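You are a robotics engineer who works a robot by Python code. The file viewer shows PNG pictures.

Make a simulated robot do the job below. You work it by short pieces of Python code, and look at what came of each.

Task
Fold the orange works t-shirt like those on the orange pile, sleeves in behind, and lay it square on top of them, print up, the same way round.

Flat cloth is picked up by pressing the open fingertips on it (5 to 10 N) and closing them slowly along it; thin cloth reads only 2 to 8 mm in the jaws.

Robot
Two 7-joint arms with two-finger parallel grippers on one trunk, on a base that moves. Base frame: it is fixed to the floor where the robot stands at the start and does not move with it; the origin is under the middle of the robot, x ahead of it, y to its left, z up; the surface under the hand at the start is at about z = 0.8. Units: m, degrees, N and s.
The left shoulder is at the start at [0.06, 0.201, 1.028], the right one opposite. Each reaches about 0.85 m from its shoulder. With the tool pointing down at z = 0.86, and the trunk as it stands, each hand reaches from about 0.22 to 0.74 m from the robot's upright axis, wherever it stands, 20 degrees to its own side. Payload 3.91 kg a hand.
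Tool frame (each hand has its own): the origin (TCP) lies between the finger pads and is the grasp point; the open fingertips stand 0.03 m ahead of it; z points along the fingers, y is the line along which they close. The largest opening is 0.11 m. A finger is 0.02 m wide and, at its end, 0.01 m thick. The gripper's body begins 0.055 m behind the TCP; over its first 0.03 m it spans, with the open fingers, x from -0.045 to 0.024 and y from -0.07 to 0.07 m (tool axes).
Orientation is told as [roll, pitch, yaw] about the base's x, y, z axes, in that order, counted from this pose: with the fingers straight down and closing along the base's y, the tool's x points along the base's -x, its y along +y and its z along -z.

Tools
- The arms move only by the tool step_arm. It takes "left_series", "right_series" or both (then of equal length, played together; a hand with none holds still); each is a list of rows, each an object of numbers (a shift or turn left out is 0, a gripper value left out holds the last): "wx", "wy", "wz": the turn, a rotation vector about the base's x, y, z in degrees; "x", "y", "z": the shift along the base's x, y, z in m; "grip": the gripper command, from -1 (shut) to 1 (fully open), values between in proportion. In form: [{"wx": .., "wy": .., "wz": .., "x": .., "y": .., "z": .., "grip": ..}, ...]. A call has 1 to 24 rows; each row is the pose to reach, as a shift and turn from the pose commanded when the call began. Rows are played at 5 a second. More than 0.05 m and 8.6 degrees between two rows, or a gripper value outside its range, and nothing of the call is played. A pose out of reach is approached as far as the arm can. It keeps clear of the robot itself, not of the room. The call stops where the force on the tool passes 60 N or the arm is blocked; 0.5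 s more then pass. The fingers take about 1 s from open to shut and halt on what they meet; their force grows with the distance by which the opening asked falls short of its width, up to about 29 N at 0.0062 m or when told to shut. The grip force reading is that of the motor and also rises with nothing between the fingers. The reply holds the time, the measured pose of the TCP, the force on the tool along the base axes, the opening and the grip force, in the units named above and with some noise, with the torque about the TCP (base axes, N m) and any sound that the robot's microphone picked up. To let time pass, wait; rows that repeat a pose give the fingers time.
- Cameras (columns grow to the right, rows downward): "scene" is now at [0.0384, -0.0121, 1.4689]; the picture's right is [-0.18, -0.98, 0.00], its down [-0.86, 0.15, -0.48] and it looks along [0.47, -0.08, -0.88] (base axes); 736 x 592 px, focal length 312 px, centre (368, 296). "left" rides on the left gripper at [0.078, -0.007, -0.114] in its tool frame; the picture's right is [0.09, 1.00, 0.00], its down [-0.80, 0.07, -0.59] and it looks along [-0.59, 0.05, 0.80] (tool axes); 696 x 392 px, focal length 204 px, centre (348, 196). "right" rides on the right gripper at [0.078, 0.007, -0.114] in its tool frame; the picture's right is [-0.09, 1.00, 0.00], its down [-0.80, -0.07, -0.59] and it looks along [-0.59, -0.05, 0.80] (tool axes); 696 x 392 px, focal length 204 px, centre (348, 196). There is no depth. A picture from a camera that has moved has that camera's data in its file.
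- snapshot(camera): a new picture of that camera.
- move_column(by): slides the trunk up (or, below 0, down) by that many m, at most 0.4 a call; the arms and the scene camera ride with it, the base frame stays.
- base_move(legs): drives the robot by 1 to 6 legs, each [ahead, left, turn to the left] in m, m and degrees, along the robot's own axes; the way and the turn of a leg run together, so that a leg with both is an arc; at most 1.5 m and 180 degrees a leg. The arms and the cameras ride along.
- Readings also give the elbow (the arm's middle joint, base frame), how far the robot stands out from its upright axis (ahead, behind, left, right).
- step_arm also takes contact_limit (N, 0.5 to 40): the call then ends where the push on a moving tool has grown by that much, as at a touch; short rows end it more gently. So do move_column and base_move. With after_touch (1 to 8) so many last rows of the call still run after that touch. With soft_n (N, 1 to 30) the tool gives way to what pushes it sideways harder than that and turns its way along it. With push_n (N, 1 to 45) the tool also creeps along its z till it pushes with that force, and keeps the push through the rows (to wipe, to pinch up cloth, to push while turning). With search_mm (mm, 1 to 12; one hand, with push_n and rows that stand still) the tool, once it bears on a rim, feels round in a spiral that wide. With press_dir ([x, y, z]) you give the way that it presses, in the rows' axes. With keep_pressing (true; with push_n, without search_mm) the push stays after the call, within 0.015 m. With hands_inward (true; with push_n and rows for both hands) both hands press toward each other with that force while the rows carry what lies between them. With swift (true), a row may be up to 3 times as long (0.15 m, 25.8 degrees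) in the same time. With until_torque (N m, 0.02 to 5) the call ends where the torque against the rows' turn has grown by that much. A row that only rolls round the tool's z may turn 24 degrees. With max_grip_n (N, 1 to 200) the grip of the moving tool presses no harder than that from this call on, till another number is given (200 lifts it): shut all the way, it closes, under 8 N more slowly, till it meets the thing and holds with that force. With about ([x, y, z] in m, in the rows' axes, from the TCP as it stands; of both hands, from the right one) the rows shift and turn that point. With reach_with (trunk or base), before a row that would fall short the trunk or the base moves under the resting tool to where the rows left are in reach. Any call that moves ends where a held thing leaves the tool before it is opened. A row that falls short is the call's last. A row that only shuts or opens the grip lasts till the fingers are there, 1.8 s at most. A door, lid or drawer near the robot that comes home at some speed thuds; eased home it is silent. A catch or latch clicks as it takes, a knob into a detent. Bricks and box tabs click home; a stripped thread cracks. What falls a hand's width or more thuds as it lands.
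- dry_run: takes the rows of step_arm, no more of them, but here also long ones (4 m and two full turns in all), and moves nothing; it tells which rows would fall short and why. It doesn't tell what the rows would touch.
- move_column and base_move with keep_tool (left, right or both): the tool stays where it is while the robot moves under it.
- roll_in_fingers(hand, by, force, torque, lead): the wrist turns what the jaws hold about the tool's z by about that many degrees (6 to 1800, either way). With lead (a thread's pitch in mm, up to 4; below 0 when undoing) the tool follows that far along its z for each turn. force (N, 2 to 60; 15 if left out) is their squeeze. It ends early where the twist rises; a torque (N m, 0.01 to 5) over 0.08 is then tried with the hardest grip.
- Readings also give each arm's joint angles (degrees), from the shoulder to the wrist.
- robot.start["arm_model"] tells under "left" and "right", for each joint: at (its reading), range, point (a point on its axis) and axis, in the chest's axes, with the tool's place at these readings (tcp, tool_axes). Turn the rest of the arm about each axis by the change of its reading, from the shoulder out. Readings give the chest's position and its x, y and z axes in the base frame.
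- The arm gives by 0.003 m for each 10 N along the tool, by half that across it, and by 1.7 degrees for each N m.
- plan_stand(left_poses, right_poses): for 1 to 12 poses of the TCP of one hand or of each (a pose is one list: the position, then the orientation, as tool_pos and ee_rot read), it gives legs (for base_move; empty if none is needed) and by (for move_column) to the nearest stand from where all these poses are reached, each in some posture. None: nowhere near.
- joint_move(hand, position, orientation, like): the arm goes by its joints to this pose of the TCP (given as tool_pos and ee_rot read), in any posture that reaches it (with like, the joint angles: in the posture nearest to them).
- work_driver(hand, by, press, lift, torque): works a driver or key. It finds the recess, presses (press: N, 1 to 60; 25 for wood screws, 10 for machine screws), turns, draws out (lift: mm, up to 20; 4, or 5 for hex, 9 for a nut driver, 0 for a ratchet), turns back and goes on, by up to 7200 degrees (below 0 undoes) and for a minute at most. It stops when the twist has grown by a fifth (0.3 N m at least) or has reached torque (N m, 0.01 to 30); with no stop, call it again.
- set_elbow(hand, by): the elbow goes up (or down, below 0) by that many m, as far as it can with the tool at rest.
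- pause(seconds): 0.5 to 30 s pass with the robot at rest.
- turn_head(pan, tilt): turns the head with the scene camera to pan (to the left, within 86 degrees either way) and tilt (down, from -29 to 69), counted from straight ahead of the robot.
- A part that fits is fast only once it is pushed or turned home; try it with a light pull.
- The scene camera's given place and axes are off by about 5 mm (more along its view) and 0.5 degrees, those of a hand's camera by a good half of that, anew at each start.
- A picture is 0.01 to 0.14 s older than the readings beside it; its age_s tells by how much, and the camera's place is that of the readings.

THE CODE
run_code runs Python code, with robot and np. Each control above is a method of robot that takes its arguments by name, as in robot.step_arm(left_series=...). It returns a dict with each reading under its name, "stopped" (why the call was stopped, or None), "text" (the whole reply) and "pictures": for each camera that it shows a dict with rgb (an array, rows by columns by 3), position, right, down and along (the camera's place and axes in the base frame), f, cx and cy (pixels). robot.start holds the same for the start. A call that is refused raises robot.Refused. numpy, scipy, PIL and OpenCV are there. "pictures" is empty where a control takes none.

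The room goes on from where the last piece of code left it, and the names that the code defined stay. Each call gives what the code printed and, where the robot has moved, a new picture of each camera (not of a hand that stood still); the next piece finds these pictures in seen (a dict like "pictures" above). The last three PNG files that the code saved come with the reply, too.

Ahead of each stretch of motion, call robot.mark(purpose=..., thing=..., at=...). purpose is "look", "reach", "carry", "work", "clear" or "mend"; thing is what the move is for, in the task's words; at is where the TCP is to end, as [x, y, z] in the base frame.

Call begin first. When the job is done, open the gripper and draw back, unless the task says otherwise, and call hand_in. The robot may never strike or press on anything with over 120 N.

Request:
begin()

```text
The code runs in /workdir/runs/start0.
time_s: 0.0
left_tool_pos: [0.5045, 0.1186, 1.065]
left_ee_rot: [0.0, 0.0, 0.2]
left_force: [0.0, 0.0, 0.0]
left_ft_torque: [0.0, 0.0, 0.0]
left_opening: 0.1101
left_grasp_force: 0.0
left_joint angles: [-20.9, 30.6, -1.4, 76.3, -18.4, 80.4, 24.0]
left_elbow: [0.221, 0.244, 1.322]
right_tool_pos: [0.4056, -0.1852, 1.0463]
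right_ee_rot: [0.0, 0.0, -0.1]
right_force: [0.0, 0.0, 0.0]
right_ft_torque: [0.0, 0.0, 0.0]
right_opening: 0.1101
right_grasp_force: 0.0
right_joint angles: [-10.4, 12.0, 5.4, 101.8, -21.4, 73.1, 23.3]
right_elbow: [0.129, -0.303, 1.343]
trunk travel left (down, up): [-0.472, 0.118]
robot x, y, heading: [-0.0005, 0.002, 0.1]
stands out: [0.55, 0.29, 0.31, 0.37]
chest position: [0.0018, -0.0002, 1.0276]
chest axes: [[1.0, 0.0, -0.0018], [0.0, 1.0, 0.0002], [0.0018, -0.0002, 1.0]]
head pan, tilt: [-10.1, 61.4]
at 0 s; pictures: scene, right, left
```

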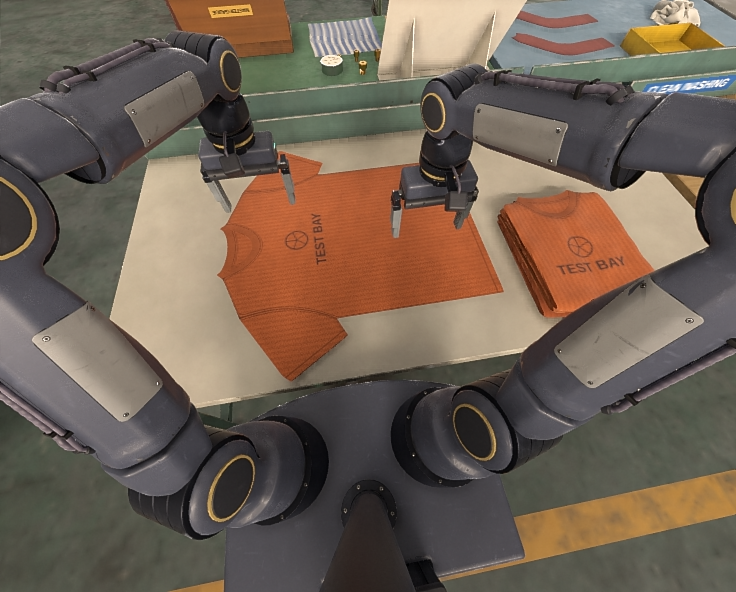

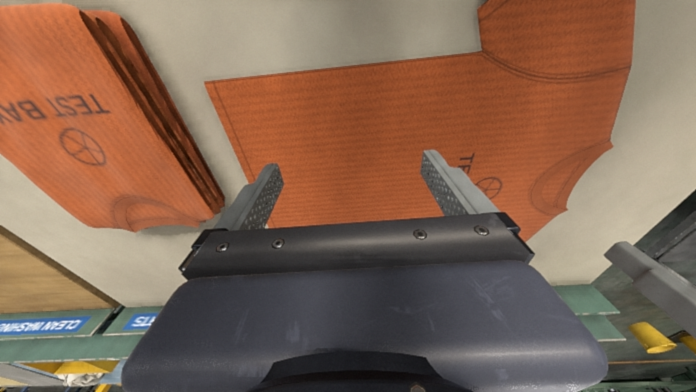

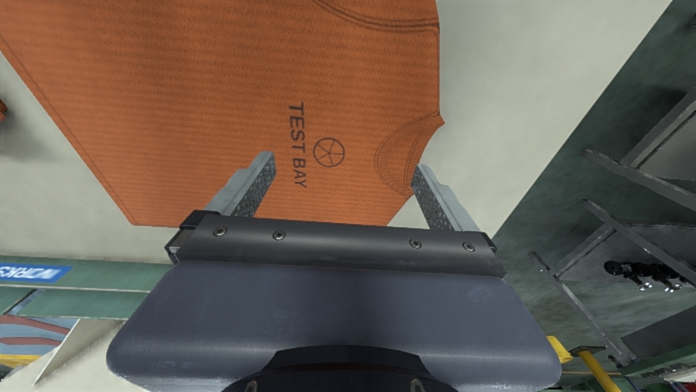

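```python
import numpy as np, cv2
from PIL import Image
S=robot.start
print(S.keys())
for k,p in S['pictures'].items():
    print(k,{a:(b if a!='rgb' else b.shape) for a,b in p.items()})
print(S['arm_model'])
def save(p,name,scale=2,box=None):
    im=Image.fromarray(p['rgb'] if isinstance(p,dict) else p)
    if box: im=im.crop(box)
    im=im.resize((int(im.width*scale),int(im.height*scale)),Image.LANCZOS); im.save(name)
save(S['pictures']['scene'],'s0.png',3,(100,120,720,420))
save(S['pictures']['right'],'r0.png',2.5)
save(S['pictures']['left'],'l0.png',2.5)
```

```text
dict_keys(['stopped', 'text', 'time_s', 'left_tool_pos', 'left_ee_rot', 'left_force', 'left_ft_torque', 'left_opening', 'left_grasp_force', 'left_joint angles', 'left_elbow', 'right_tool_pos', 'right_ee_rot', 'right_force', 'right_ft_torque', 'right_opening', 'right_grasp_force', 'right_joint angles', 'right_elbow', 'trunk travel left (down, up)', 'robot x, y, heading', 'stands out', 'chest position', 'chest axes', 'head pan, tilt', 'pictures', 'arm_model'])
scene {'position': array([ 0.0384, -0.0121,  1.4689]), 'right': array([-1.760e-01, -9.844e-01,  1.000e-04]), 'down': array([-0.8648,  0.1546, -0.4777]), 'along': array([ 0.4702, -0.0842, -0.8785]), 'f': 312.0, 'cx': 368.0, 'cy': 296.0, 'age_s': 0.043, 'rgb': (592, 736, 3)}
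right {'position': array([ 0.3267, -0.1785,  1.1606]), 'right': array([ 0.09  ,  0.9959, -0.0015]), 'down': array([ 0.8015, -0.0716,  0.5938]), 'along': array([ 0.5912, -0.0547, -0.8047]), 'f': 203.7, 'cx': 348.0, 'cy': 196.0, 'age_s': 0.045, 'rgb': (392, 696, 3)}
left {'position': array([0.4255, 0.1125, 1.1781]), 'right': array([-0.09  ,  0.996 , -0.0024]), 'down': array([0.8011, 0.0738, 0.594 ]), 'along': array([ 0.5918,  0.0515, -0.8046]), 'f': 203.7, 'cx': 348.0, 'cy': 196.0, 'age_s': 0.02, 'rgb': (392, 696, 3)}
{'left': {'at': [-20.88, 30.59, -1.38, 76.32, -18.4, 80.44, 24.04], 'range': [[-129.0, 129.0], [-84.0, 118.0], [-147.0, 147.0], [2.0, 152.0], [-164.0, 164.0], [-115.0, 115.0], [-172.0, 172.0]], 'point': [[0.0584, 0.1464, -0.1509], [0.0582, 0.2016, 0.0003], [0.1062, 0.2143, 0.0887], [0.2183, 0.2439, 0.2949], [0.3084, 0.204, 0.2787], [0.4999, 0.1193, 0.2444], [0.5001, 0.1192, 0.1744]], 'axis': [[-0.0017, 0.3431, 0.9393], [0.357, 0.8776, -0.3199], [-0.4739, -0.1251, -0.8717], [0.3375, 0.8885, -0.3109], [-0.9023, 0.3994, 0.162], [0.4049, 0.9144, 0.0006], [-0.0041, 0.0012, 1.0]], 'slides': [False, False, False, False, False, False, False], 'tcp': [0.5007, 0.119, 0.0394], 'tool_axes': [[-1.0, -0.0027, -0.0041], [-0.0027, 1.0, -0.0012], [0.0041, -0.0012, -1.0]]}, 'right': {'at': [-10.41, 11.99, 5.41, 101.76, -21.38, 73.07, 23.33], 'range': [[-129.0, 129.0], [-84.0, 118.0], [-147.0, 147.0], [2.0, 152.0], [-164.0, 164.0], [-115.0, 115.0], [-172.0, 172.0]], 'point': [[0.0584, -0.146, -0.1508], [0.0582, -0.2012, 0.0004], [0.0787, -0.2316, 0.0949], [0.1267, -0.3026, 0.3155], [0.2145, -0.2649, 0.2867], [0.4012, -0.1847, 0.2255], [0.4014, -0.1847, 0.1555]], 'axis': [[0.0017, 0.3427, -0.9395], [-0.1813, 0.924, 0.3367], [0.2026, -0.3, 0.9322], [-0.2712, 0.8975, 0.3478], [0.8799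, 0.3776, -0.2883], [-0.3948, 0.9188, -0.0013], [0.0034, 0.0, -1.0]], 'slides': [False, False, False, False, False, False, False], 'tcp': [0.4019, -0.1847, 0.0205], 'tool_axes': [[-1.0, 0.0013, -0.0034], [0.0013, 1.0, 0.0], [0.0034, 0.0, -1.0]]}}
at 0 s; pictures: s0.png, r0.png, l0.png
```

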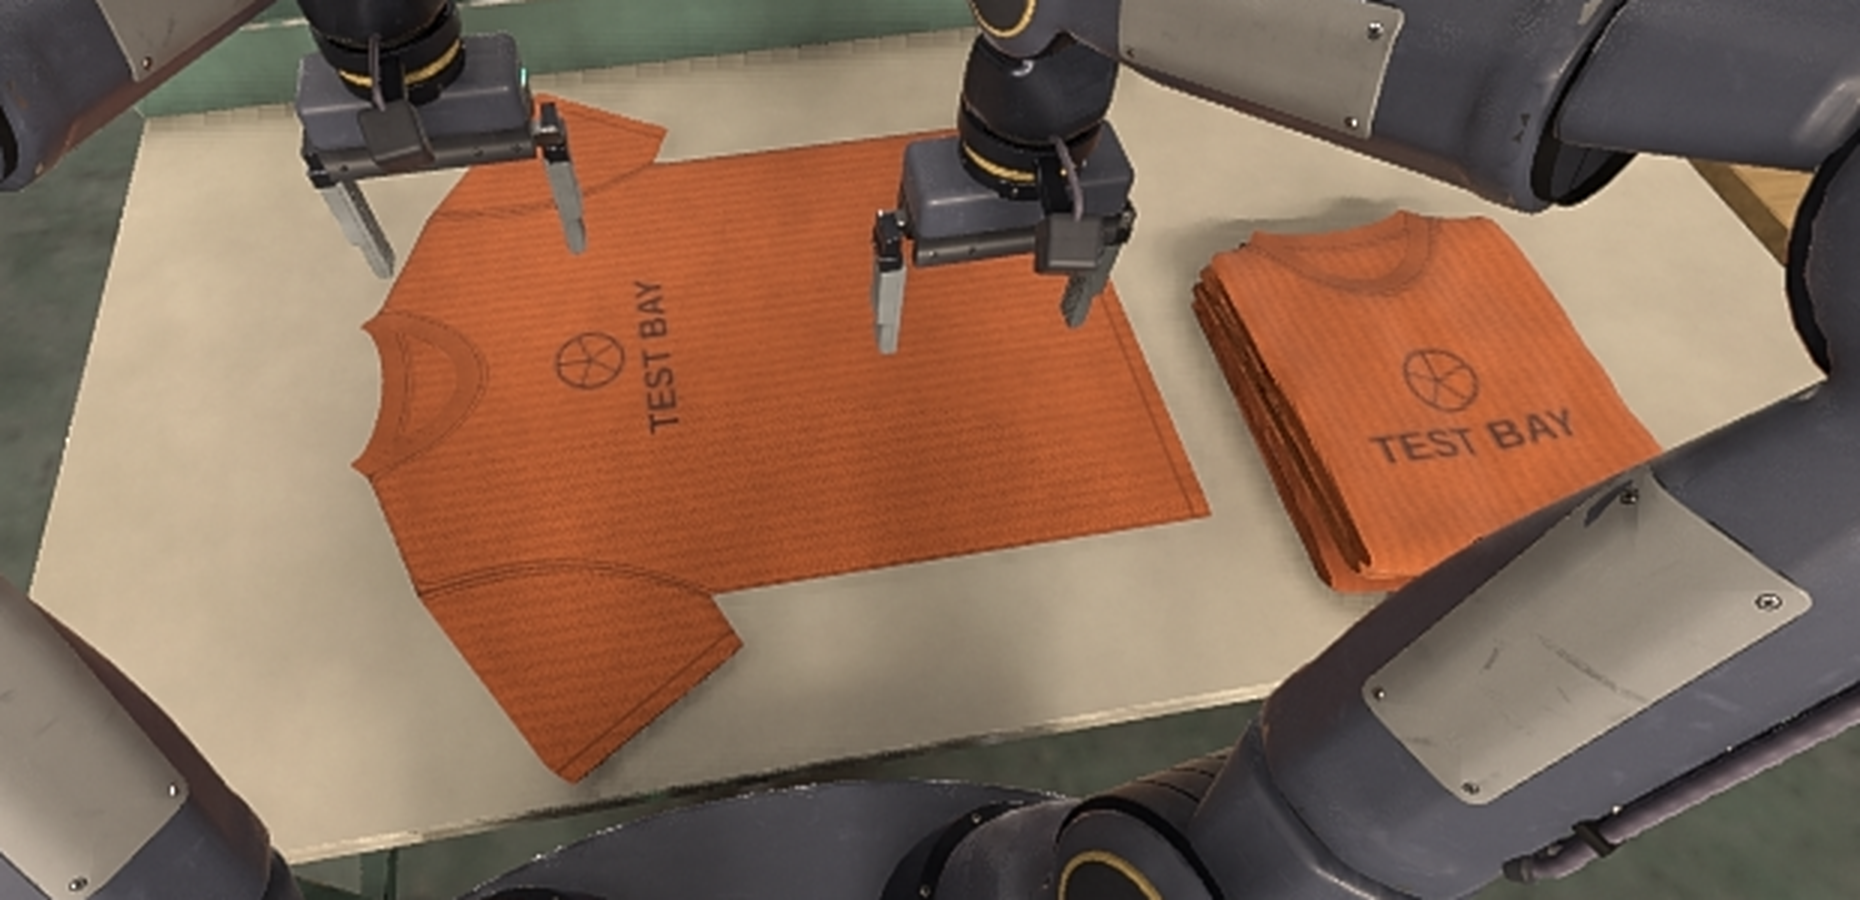

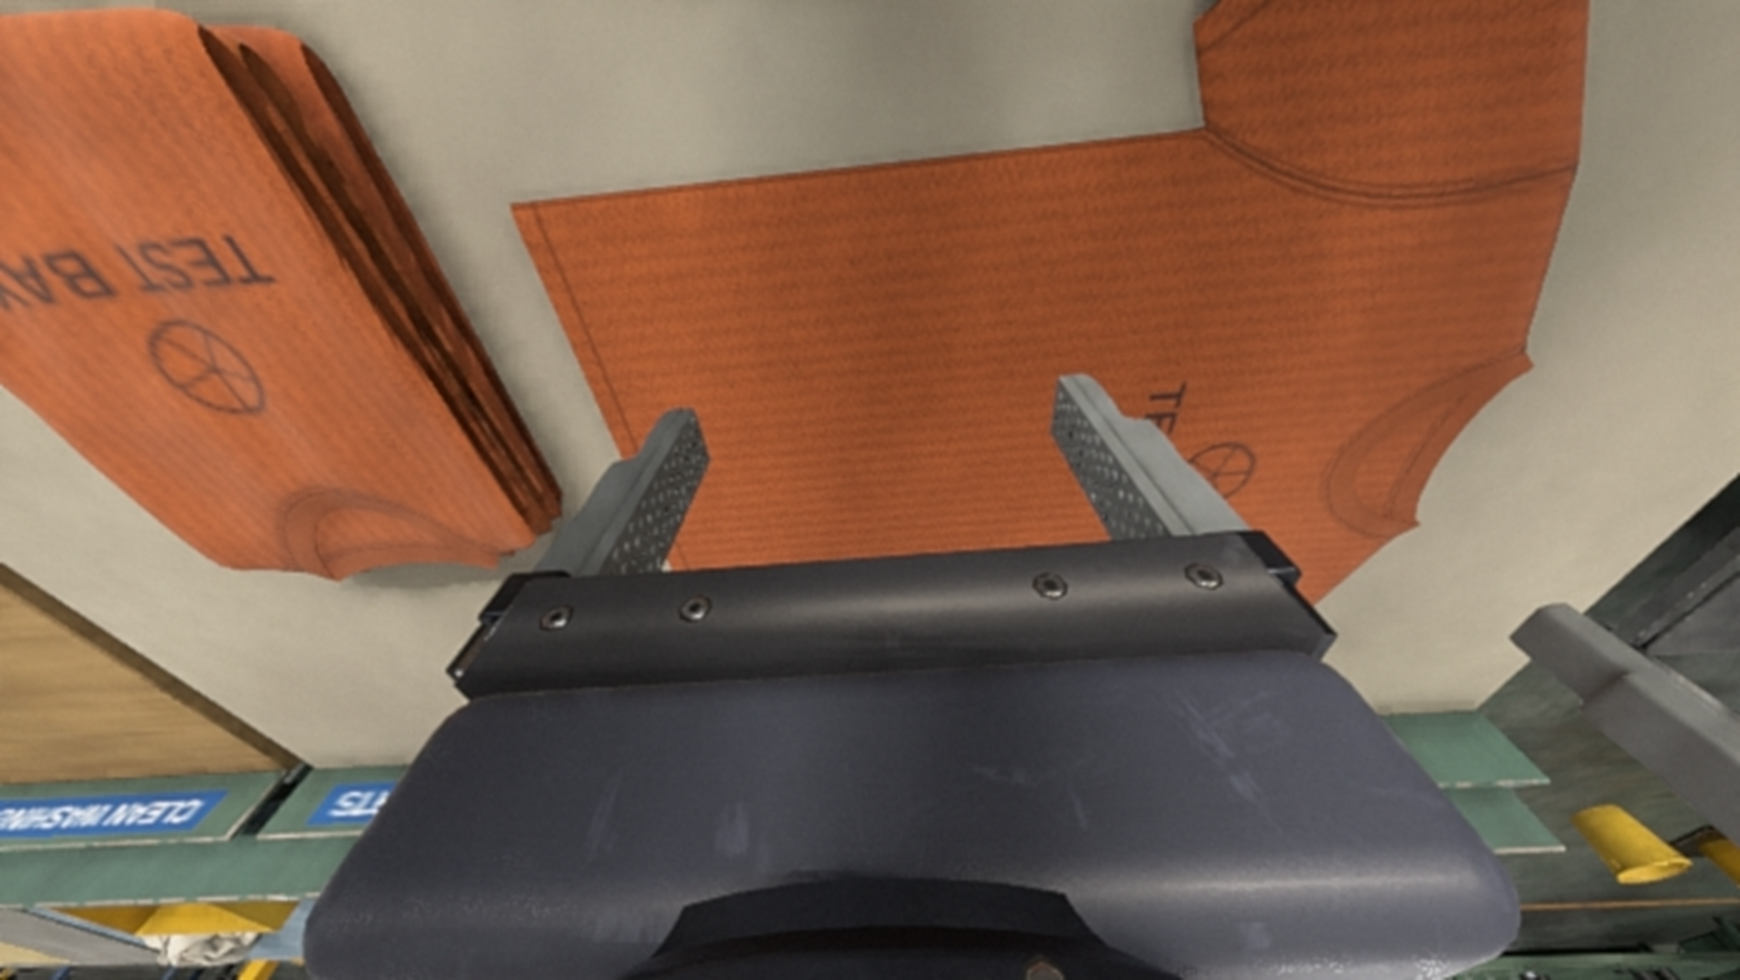

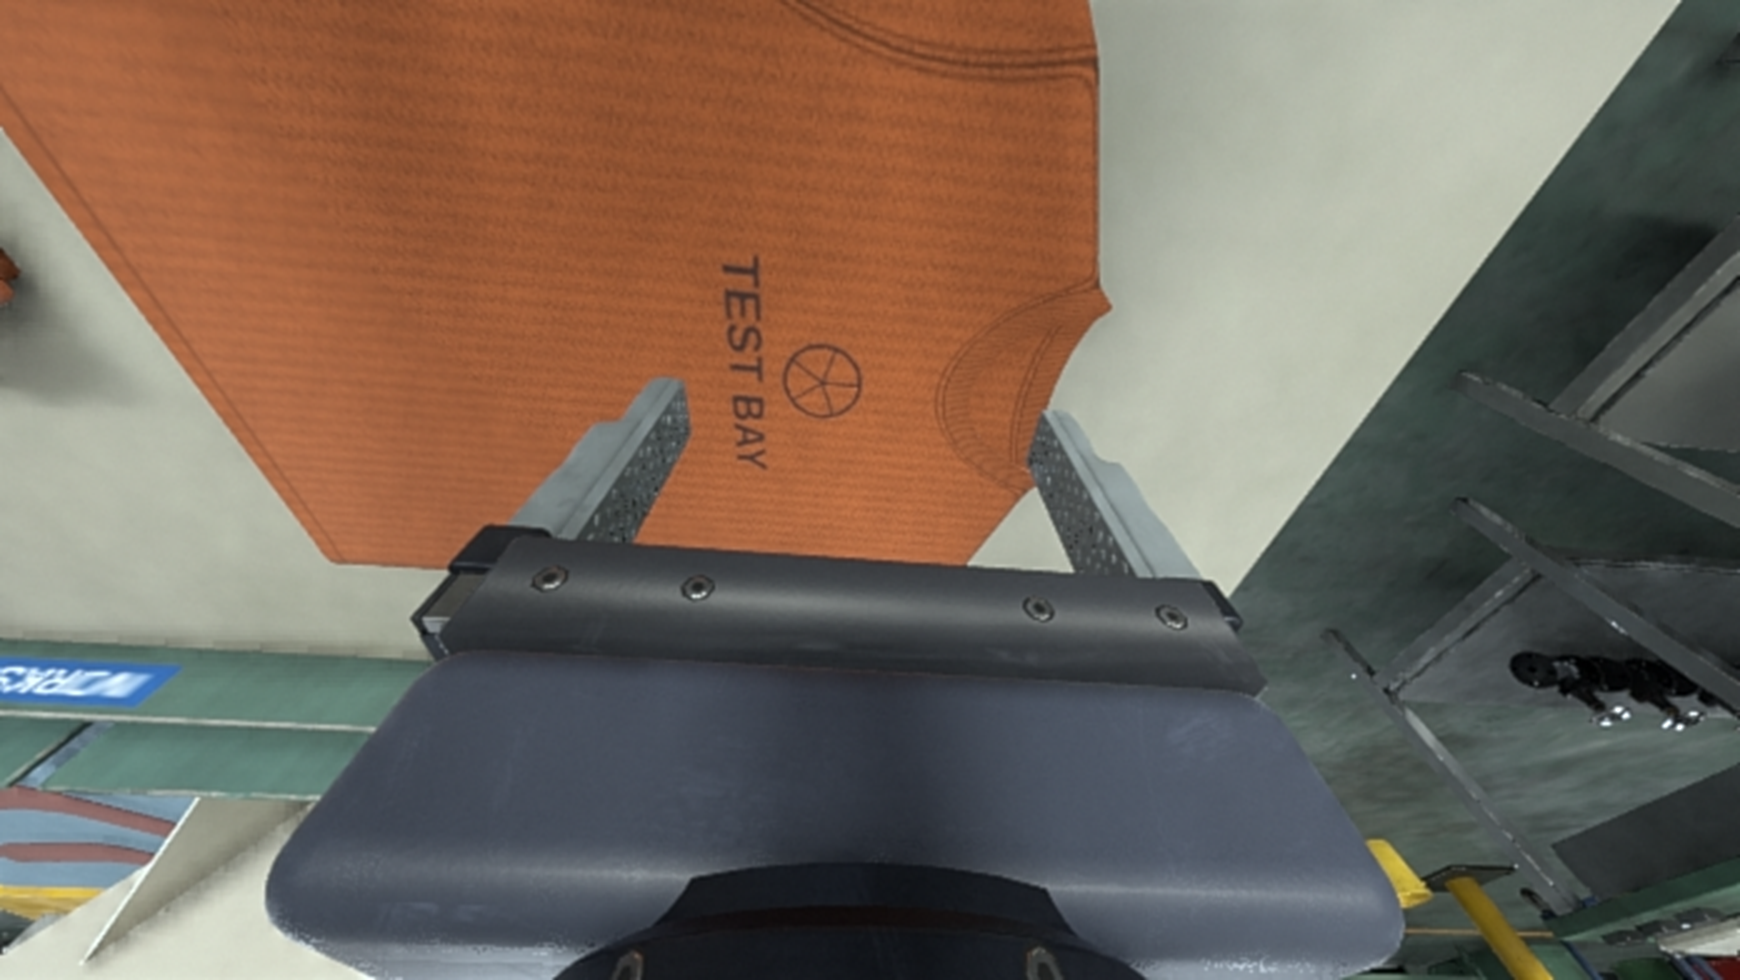

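```python
def ray(p,u,v):
    d=p['along']+p['right']*(u-p['cx'])/p['f']+p['down']*(v-p['cy'])/p['f']
    return np.array(p['position']),d/np.linalg.norm(d)
def onz(p,u,v,z):
    o,d=ray(p,u,v); return o+d*(z-o[2])/d[2]
def tri(*obs):
    A=np.zeros((3,3));b=np.zeros(3)
    for p,u,v in obs:
        o,d=ray(p,u,v);M=np.eye(3)-np.outer(d,d);A+=M;b+=M@o
    X=np.linalg.solve(A,b)
    res=[np.linalg.norm(np.cross(X-ray(*ob)[0],ray(*ob)[1])) for ob in obs]
    return X.round(4),np.round(res,4)
def proj(p,X):
    d=np.asarray(X)-p['position']
    z=d@p['along']
    return p['cx']+p['f']*(d@p['right'])/z, p['cy']+p['f']*(d@p['down'])/z, z
def ortho(p,z,name=None,xr=(0.1,0.95),yr=(-0.8,0.55),res=0.001,grid=True):
    xs=np.arange(xr[1],xr[0],-res);ys=np.arange(yr[1],yr[0],-res)
    X,Y=np.meshgrid(xs,ys,indexing='ij')
    P=np.stack([X,Y,np.full_like(X,z)],-1)
    u,v,w=proj(p,P)
    u=np.where(w>0.01,u,-10)
    im=cv2.remap(p['rgb'],(u-0.5).astype(np.float32),(v-0.5).astype(np.float32),cv2.INTER_CUBIC)
    im=np.ascontiguousarray(im)
    if grid:
        ov=im.copy()
        for x in np.arange(np.ceil(xr[0]*20)/20,xr[1],0.05):
            r=int(round((xr[1]-x)/res));cv2.line(ov,(0,r),(im.shape[1],r),(0,255,255),1)
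        for y in np.arange(np.ceil(yr[0]*20)/20,yr[1],0.05):
            c=int(round((yr[1]-y)/res));cv2.line(ov,(c,0),(c,im.shape[0]),(0,255,255),1)
        im=cv2.addWeighted(im,0.75,ov,0.25,0)
        for x in np.arange(np.ceil(xr[0]*20)/20,xr[1],0.05):
            r=int(round((xr[1]-x)/res));cv2.putText(im,'%.2f'%x,(2,r+4),0,0.4,(255,255,0),1)
        for y in np.arange(np.ceil(yr[0]*20)/20,yr[1],0.05):
            c=int(round((yr[1]-y)/res));cv2.putText(im,'%.2f'%y,(c-18,12),0,0.4,(255,255,0),1)
    if name: Image.fromarray(im).save(name)
    return im
P0=S['pictures']
sc=lambda u,v:(P0['scene'],100+u/3,120+v/3)
rr=lambda u,v:(P0['right'],u/2.5,v/2.5)
ll=lambda u,v:(P0['left'],u/2.5,v/2.5)
print('hem near',tri(sc(1211,515),rr(511,205)))
print('armpit near',tri(sc(713,595),rr(1204,127)))
print('collar near',tri(sc(351,465),rr(1533,367),ll(1112,308)))
print('collar far',tri(sc(361,326),rr(1419,524)))
print('logo',tri(sc(590,361),rr(1221,468),ll(822,381)))
print('shoulder near',tri(sc(419,597),rr(1577,168),ll(1098,55)))
print('pile logo',tri(sc(1441,380),rr(206,367)))
print('pile collar R',tri(sc(1400,211),rr(338,580)))
print('pile collar L',tri(sc(1254,233),rr(512,551)))
print('pile near left top',tri(sc(1368,572),rr(200,25)))
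print('pile T',tri(sc(1370,438),rr(272,281)))
ortho(P0['scene'],0.8,'o1.png');ortho(P0['right'],0.8,'o2.png');ortho(P0['left'],0.8,'o3.png');
```

```text
hem near (array([ 0.3523, -0.4099,  0.7942]), array([0.0002, 0.0002]))
armpit near (array([0.3477, 0.0055, 0.8095]), array([0.0021, 0.0021]))
collar near (array([0.5197, 0.2905, 0.8067]), array([0.0036, 0.0012, 0.0036]))
collar far (array([0.6644, 0.2827, 0.8123]), array([0.0005, 0.0005]))
logo (array([0.5909, 0.087 , 0.8104]), array([0.005 , 0.004 , 0.0044]))
shoulder near (array([0.3882, 0.2329, 0.8052]), array([0.0037, 0.0016, 0.0028]))
pile logo (array([ 0.4176, -0.6169,  0.8478]), array([0.0023, 0.0023]))
pile collar R (array([ 0.6176, -0.6878,  0.837 ]), array([0.0038, 0.0038]))
pile collar L (array([ 0.67  , -0.5957,  0.7641]), array([0.0043, 0.0043]))
pile near left top (array([ 0.2649, -0.4817,  0.8426]), array([0.0031, 0.0031]))
pile T (array([ 0.3721, -0.5303,  0.8502]), array([0.0019, 0.0019]))
at 0 s; pictures: o1.png, o2.png, o3.png
```

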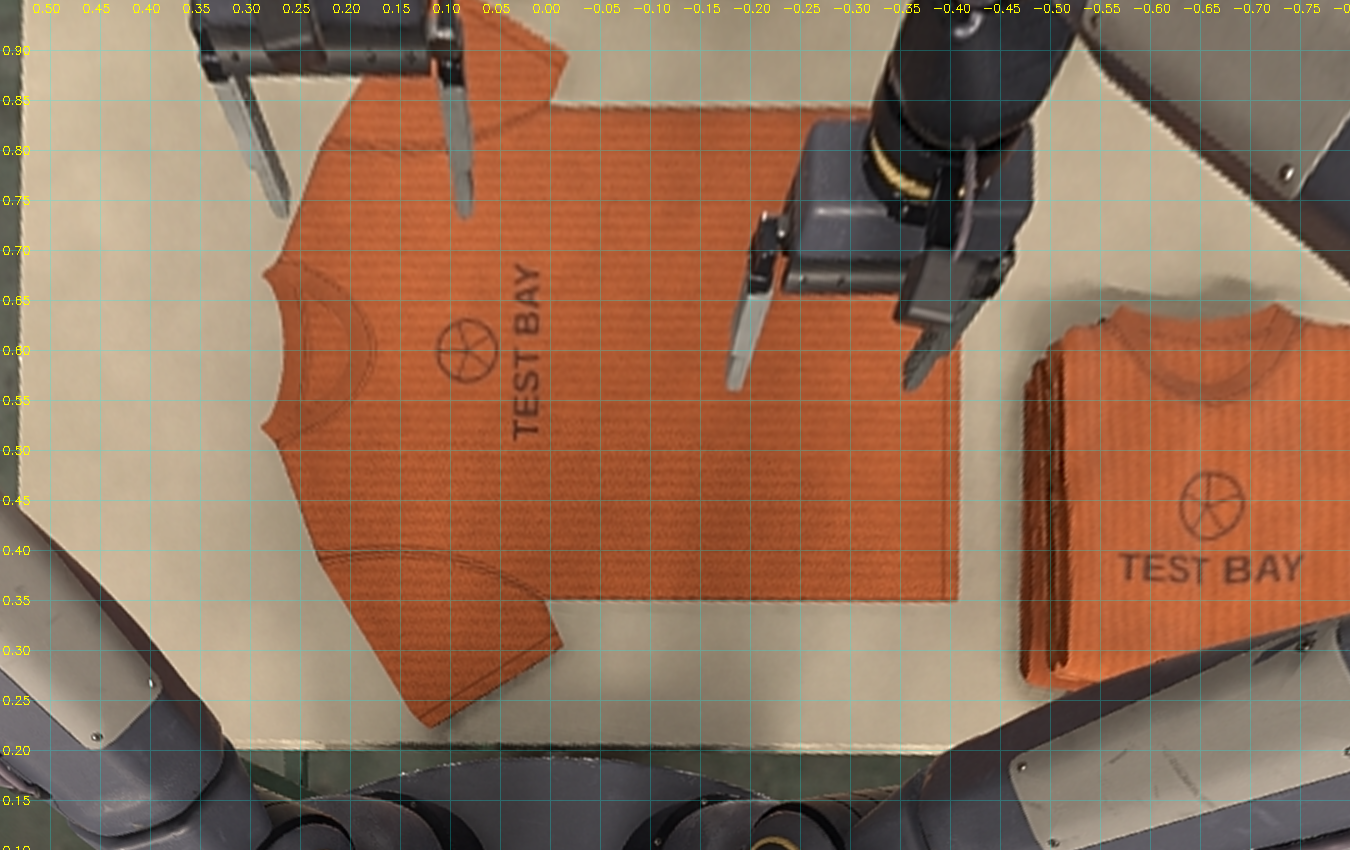

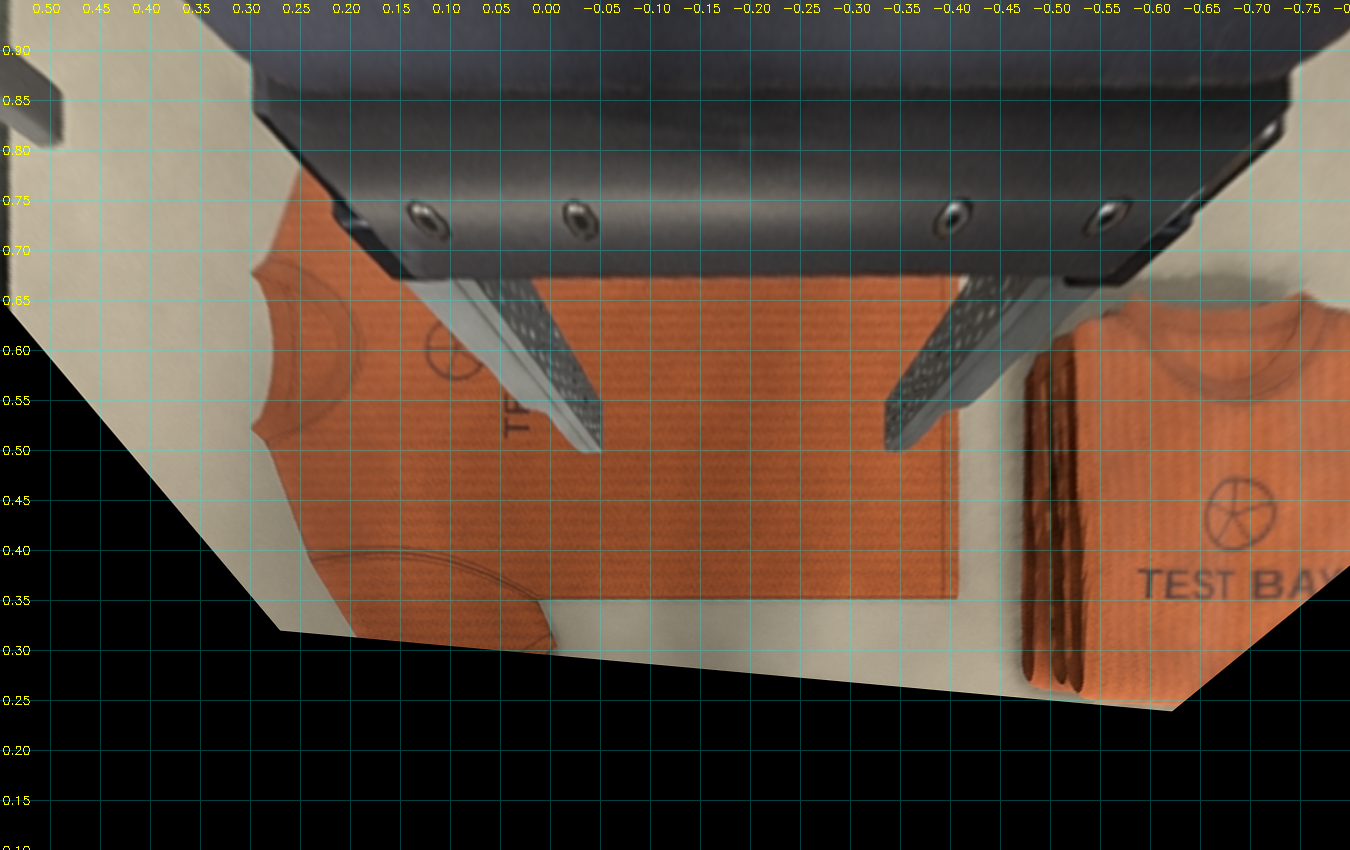

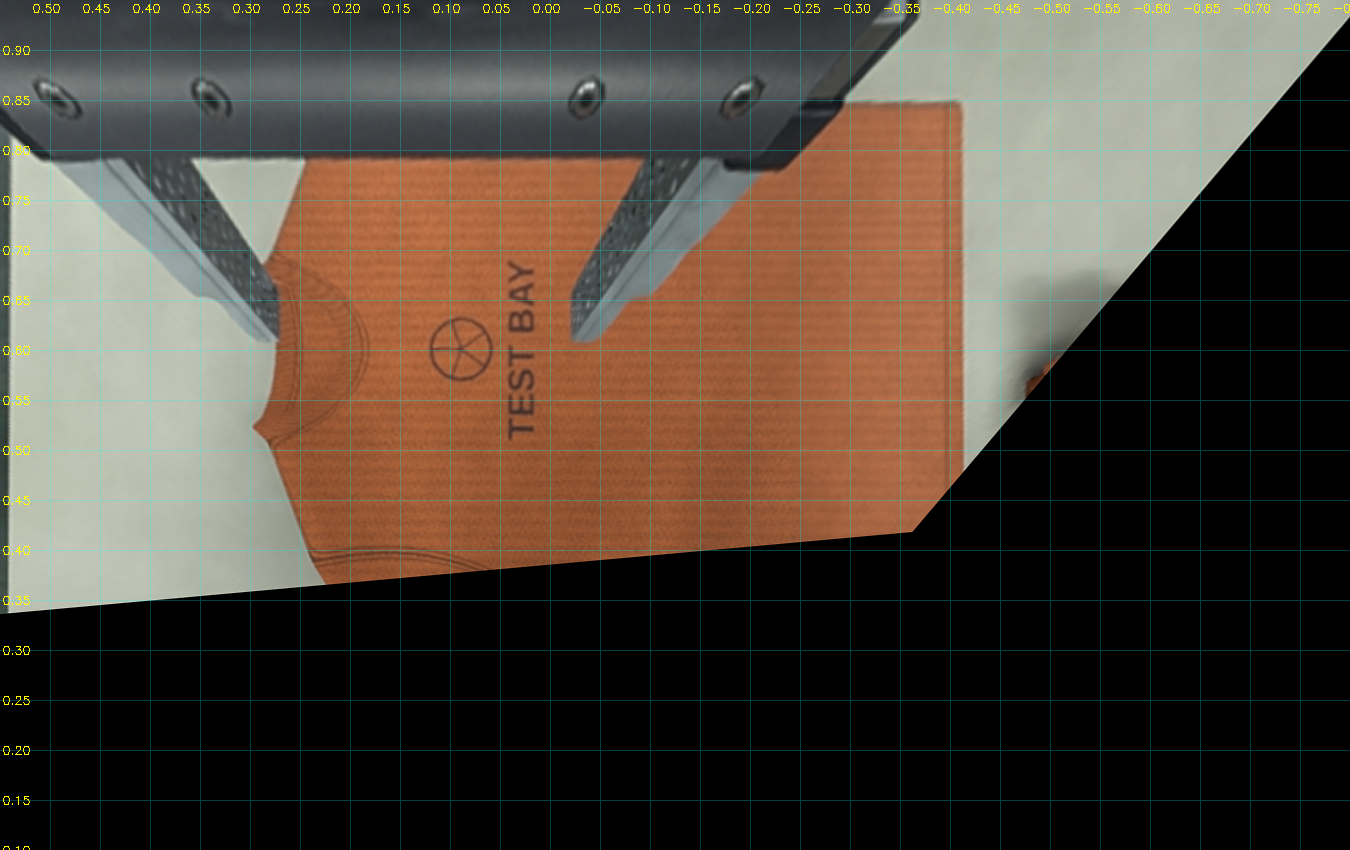

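```python
ortho(P0['scene'],0.803,'o1.png',xr=(0.1,1.25),yr=(-1.2,0.65),res=0.0012)
ortho(P0['scene'],0.847,'o2.png',xr=(0.2,0.7),yr=(-0.9,-0.4),res=0.0005)
ortho(P0['right'],0.847,'o3.png',xr=(0.2,0.7),yr=(-0.9,-0.4),res=0.0005);
```

```text
at 0 s; pictures: o1.png, o2.png, o3.png
```

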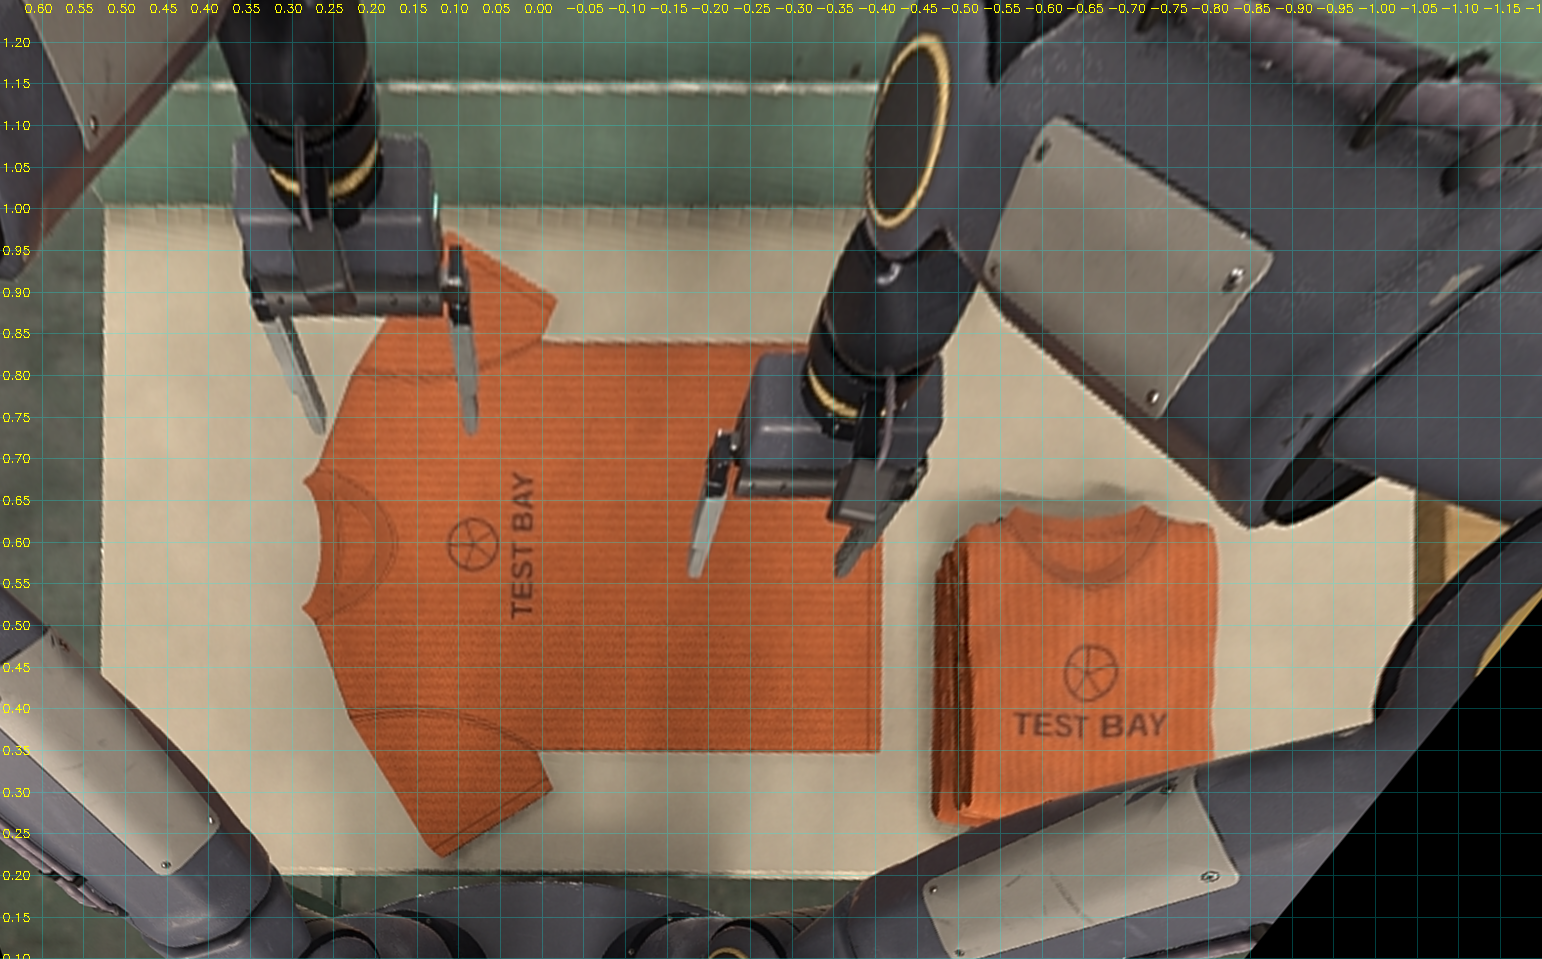

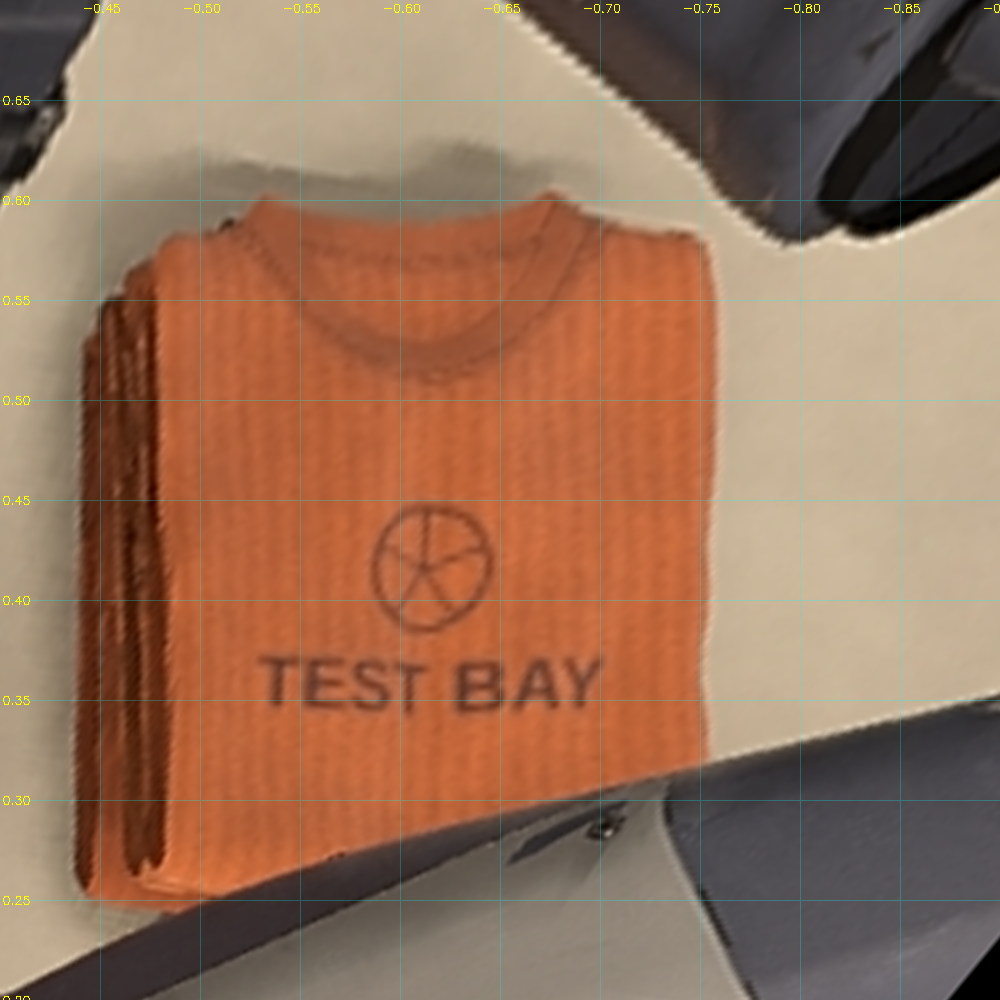

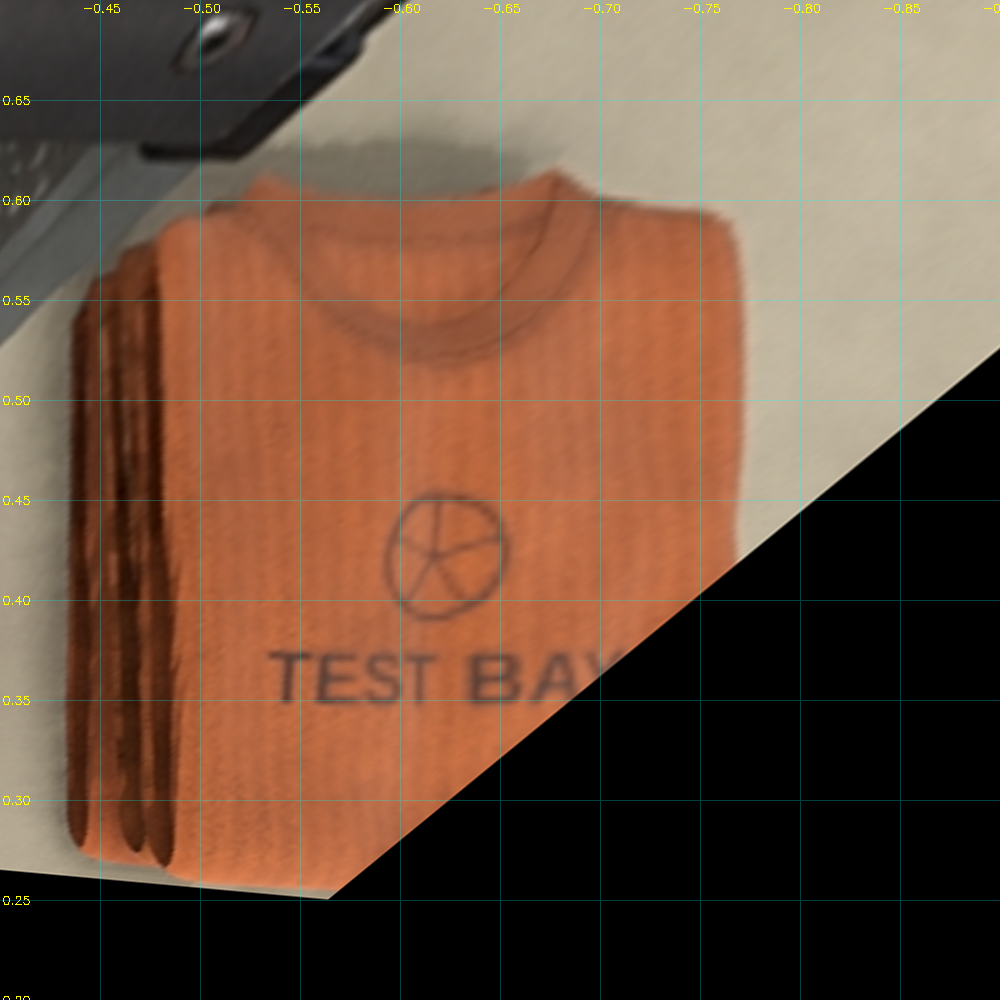

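```python
from scipy.spatial.transform import Rotation as Rot, Slerp
from scipy.interpolate import PchipInterpolator
last=S
def cur(h,r=None):
    r=r or last
    return np.array(r[h+'_tool_pos'],float), Rot.from_euler('xyz',r[h+'_ee_rot'],degrees=True)
def RZ(yaw,tilt_y=0,tilt_x=0):
    return Rot.from_euler('x',tilt_x,degrees=True)*Rot.from_euler('y',tilt_y,degrees=True)*Rot.from_euler('z',yaw,degrees=True)
def G(op): return float(np.clip(op/0.055-1,-1,1))
def row(p0,R0,p,R,g=None):
    w=(R*R0.inv()).as_rotvec(degrees=True);d=np.asarray(p)-p0
    o=dict(x=float(d[0]),y=float(d[1]),z=float(d[2]),wx=float(w[0]),wy=float(w[1]),wz=float(w[2]))
    if g is not None:o['grip']=float(g)
    return o
def show(r):
    print('t',r['time_s'],'stopped',r['stopped'])
    for h in('left','right'):
        print(h,r[h+'_tool_pos'],r[h+'_ee_rot'],'F',r[h+'_force'],'op',r[h+'_opening'],r[h+'_grasp_force'],'q',r[h+'_joint angles'],'elb',r[h+'_elbow'])
    print('base',r['robot x, y, heading'],'chest',r['chest position'])
def dry(L,Rr):
    kw={}
    for h,W in(('left',L),('right',Rr)):
        if W:
            p0,R0=cur(h);kw[h+'_series']=[row(p0,R0,p,R) for p,R in W]
    print(robot.dry_run(**kw)['text'])
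def pair(x,z,tilt=0,yl=0.22,yr=-0.37): return ((x,yl,z),RZ(-90,tilt)),((x,yr,z),RZ(90,tilt))
seq=[pair(.456,.87),pair(.456,.83),pair(.565,1.06),pair(.33,.85,-25),pair(.30,.90,-20),pair(.58,.87),pair(.58,.83),pair(.335,1.065),pair(.56,.84,20)]
dry([s[0] for s in seq],[s[1] for s in seq])
save(P0['scene'],'s0.png',8,(485,180,665,330))
save(P0['right'],'r0.png',6,(40,0,260,240))
```

```text
every row is in reach
at 0 s; pictures: scene, s0.png, r0.png
```

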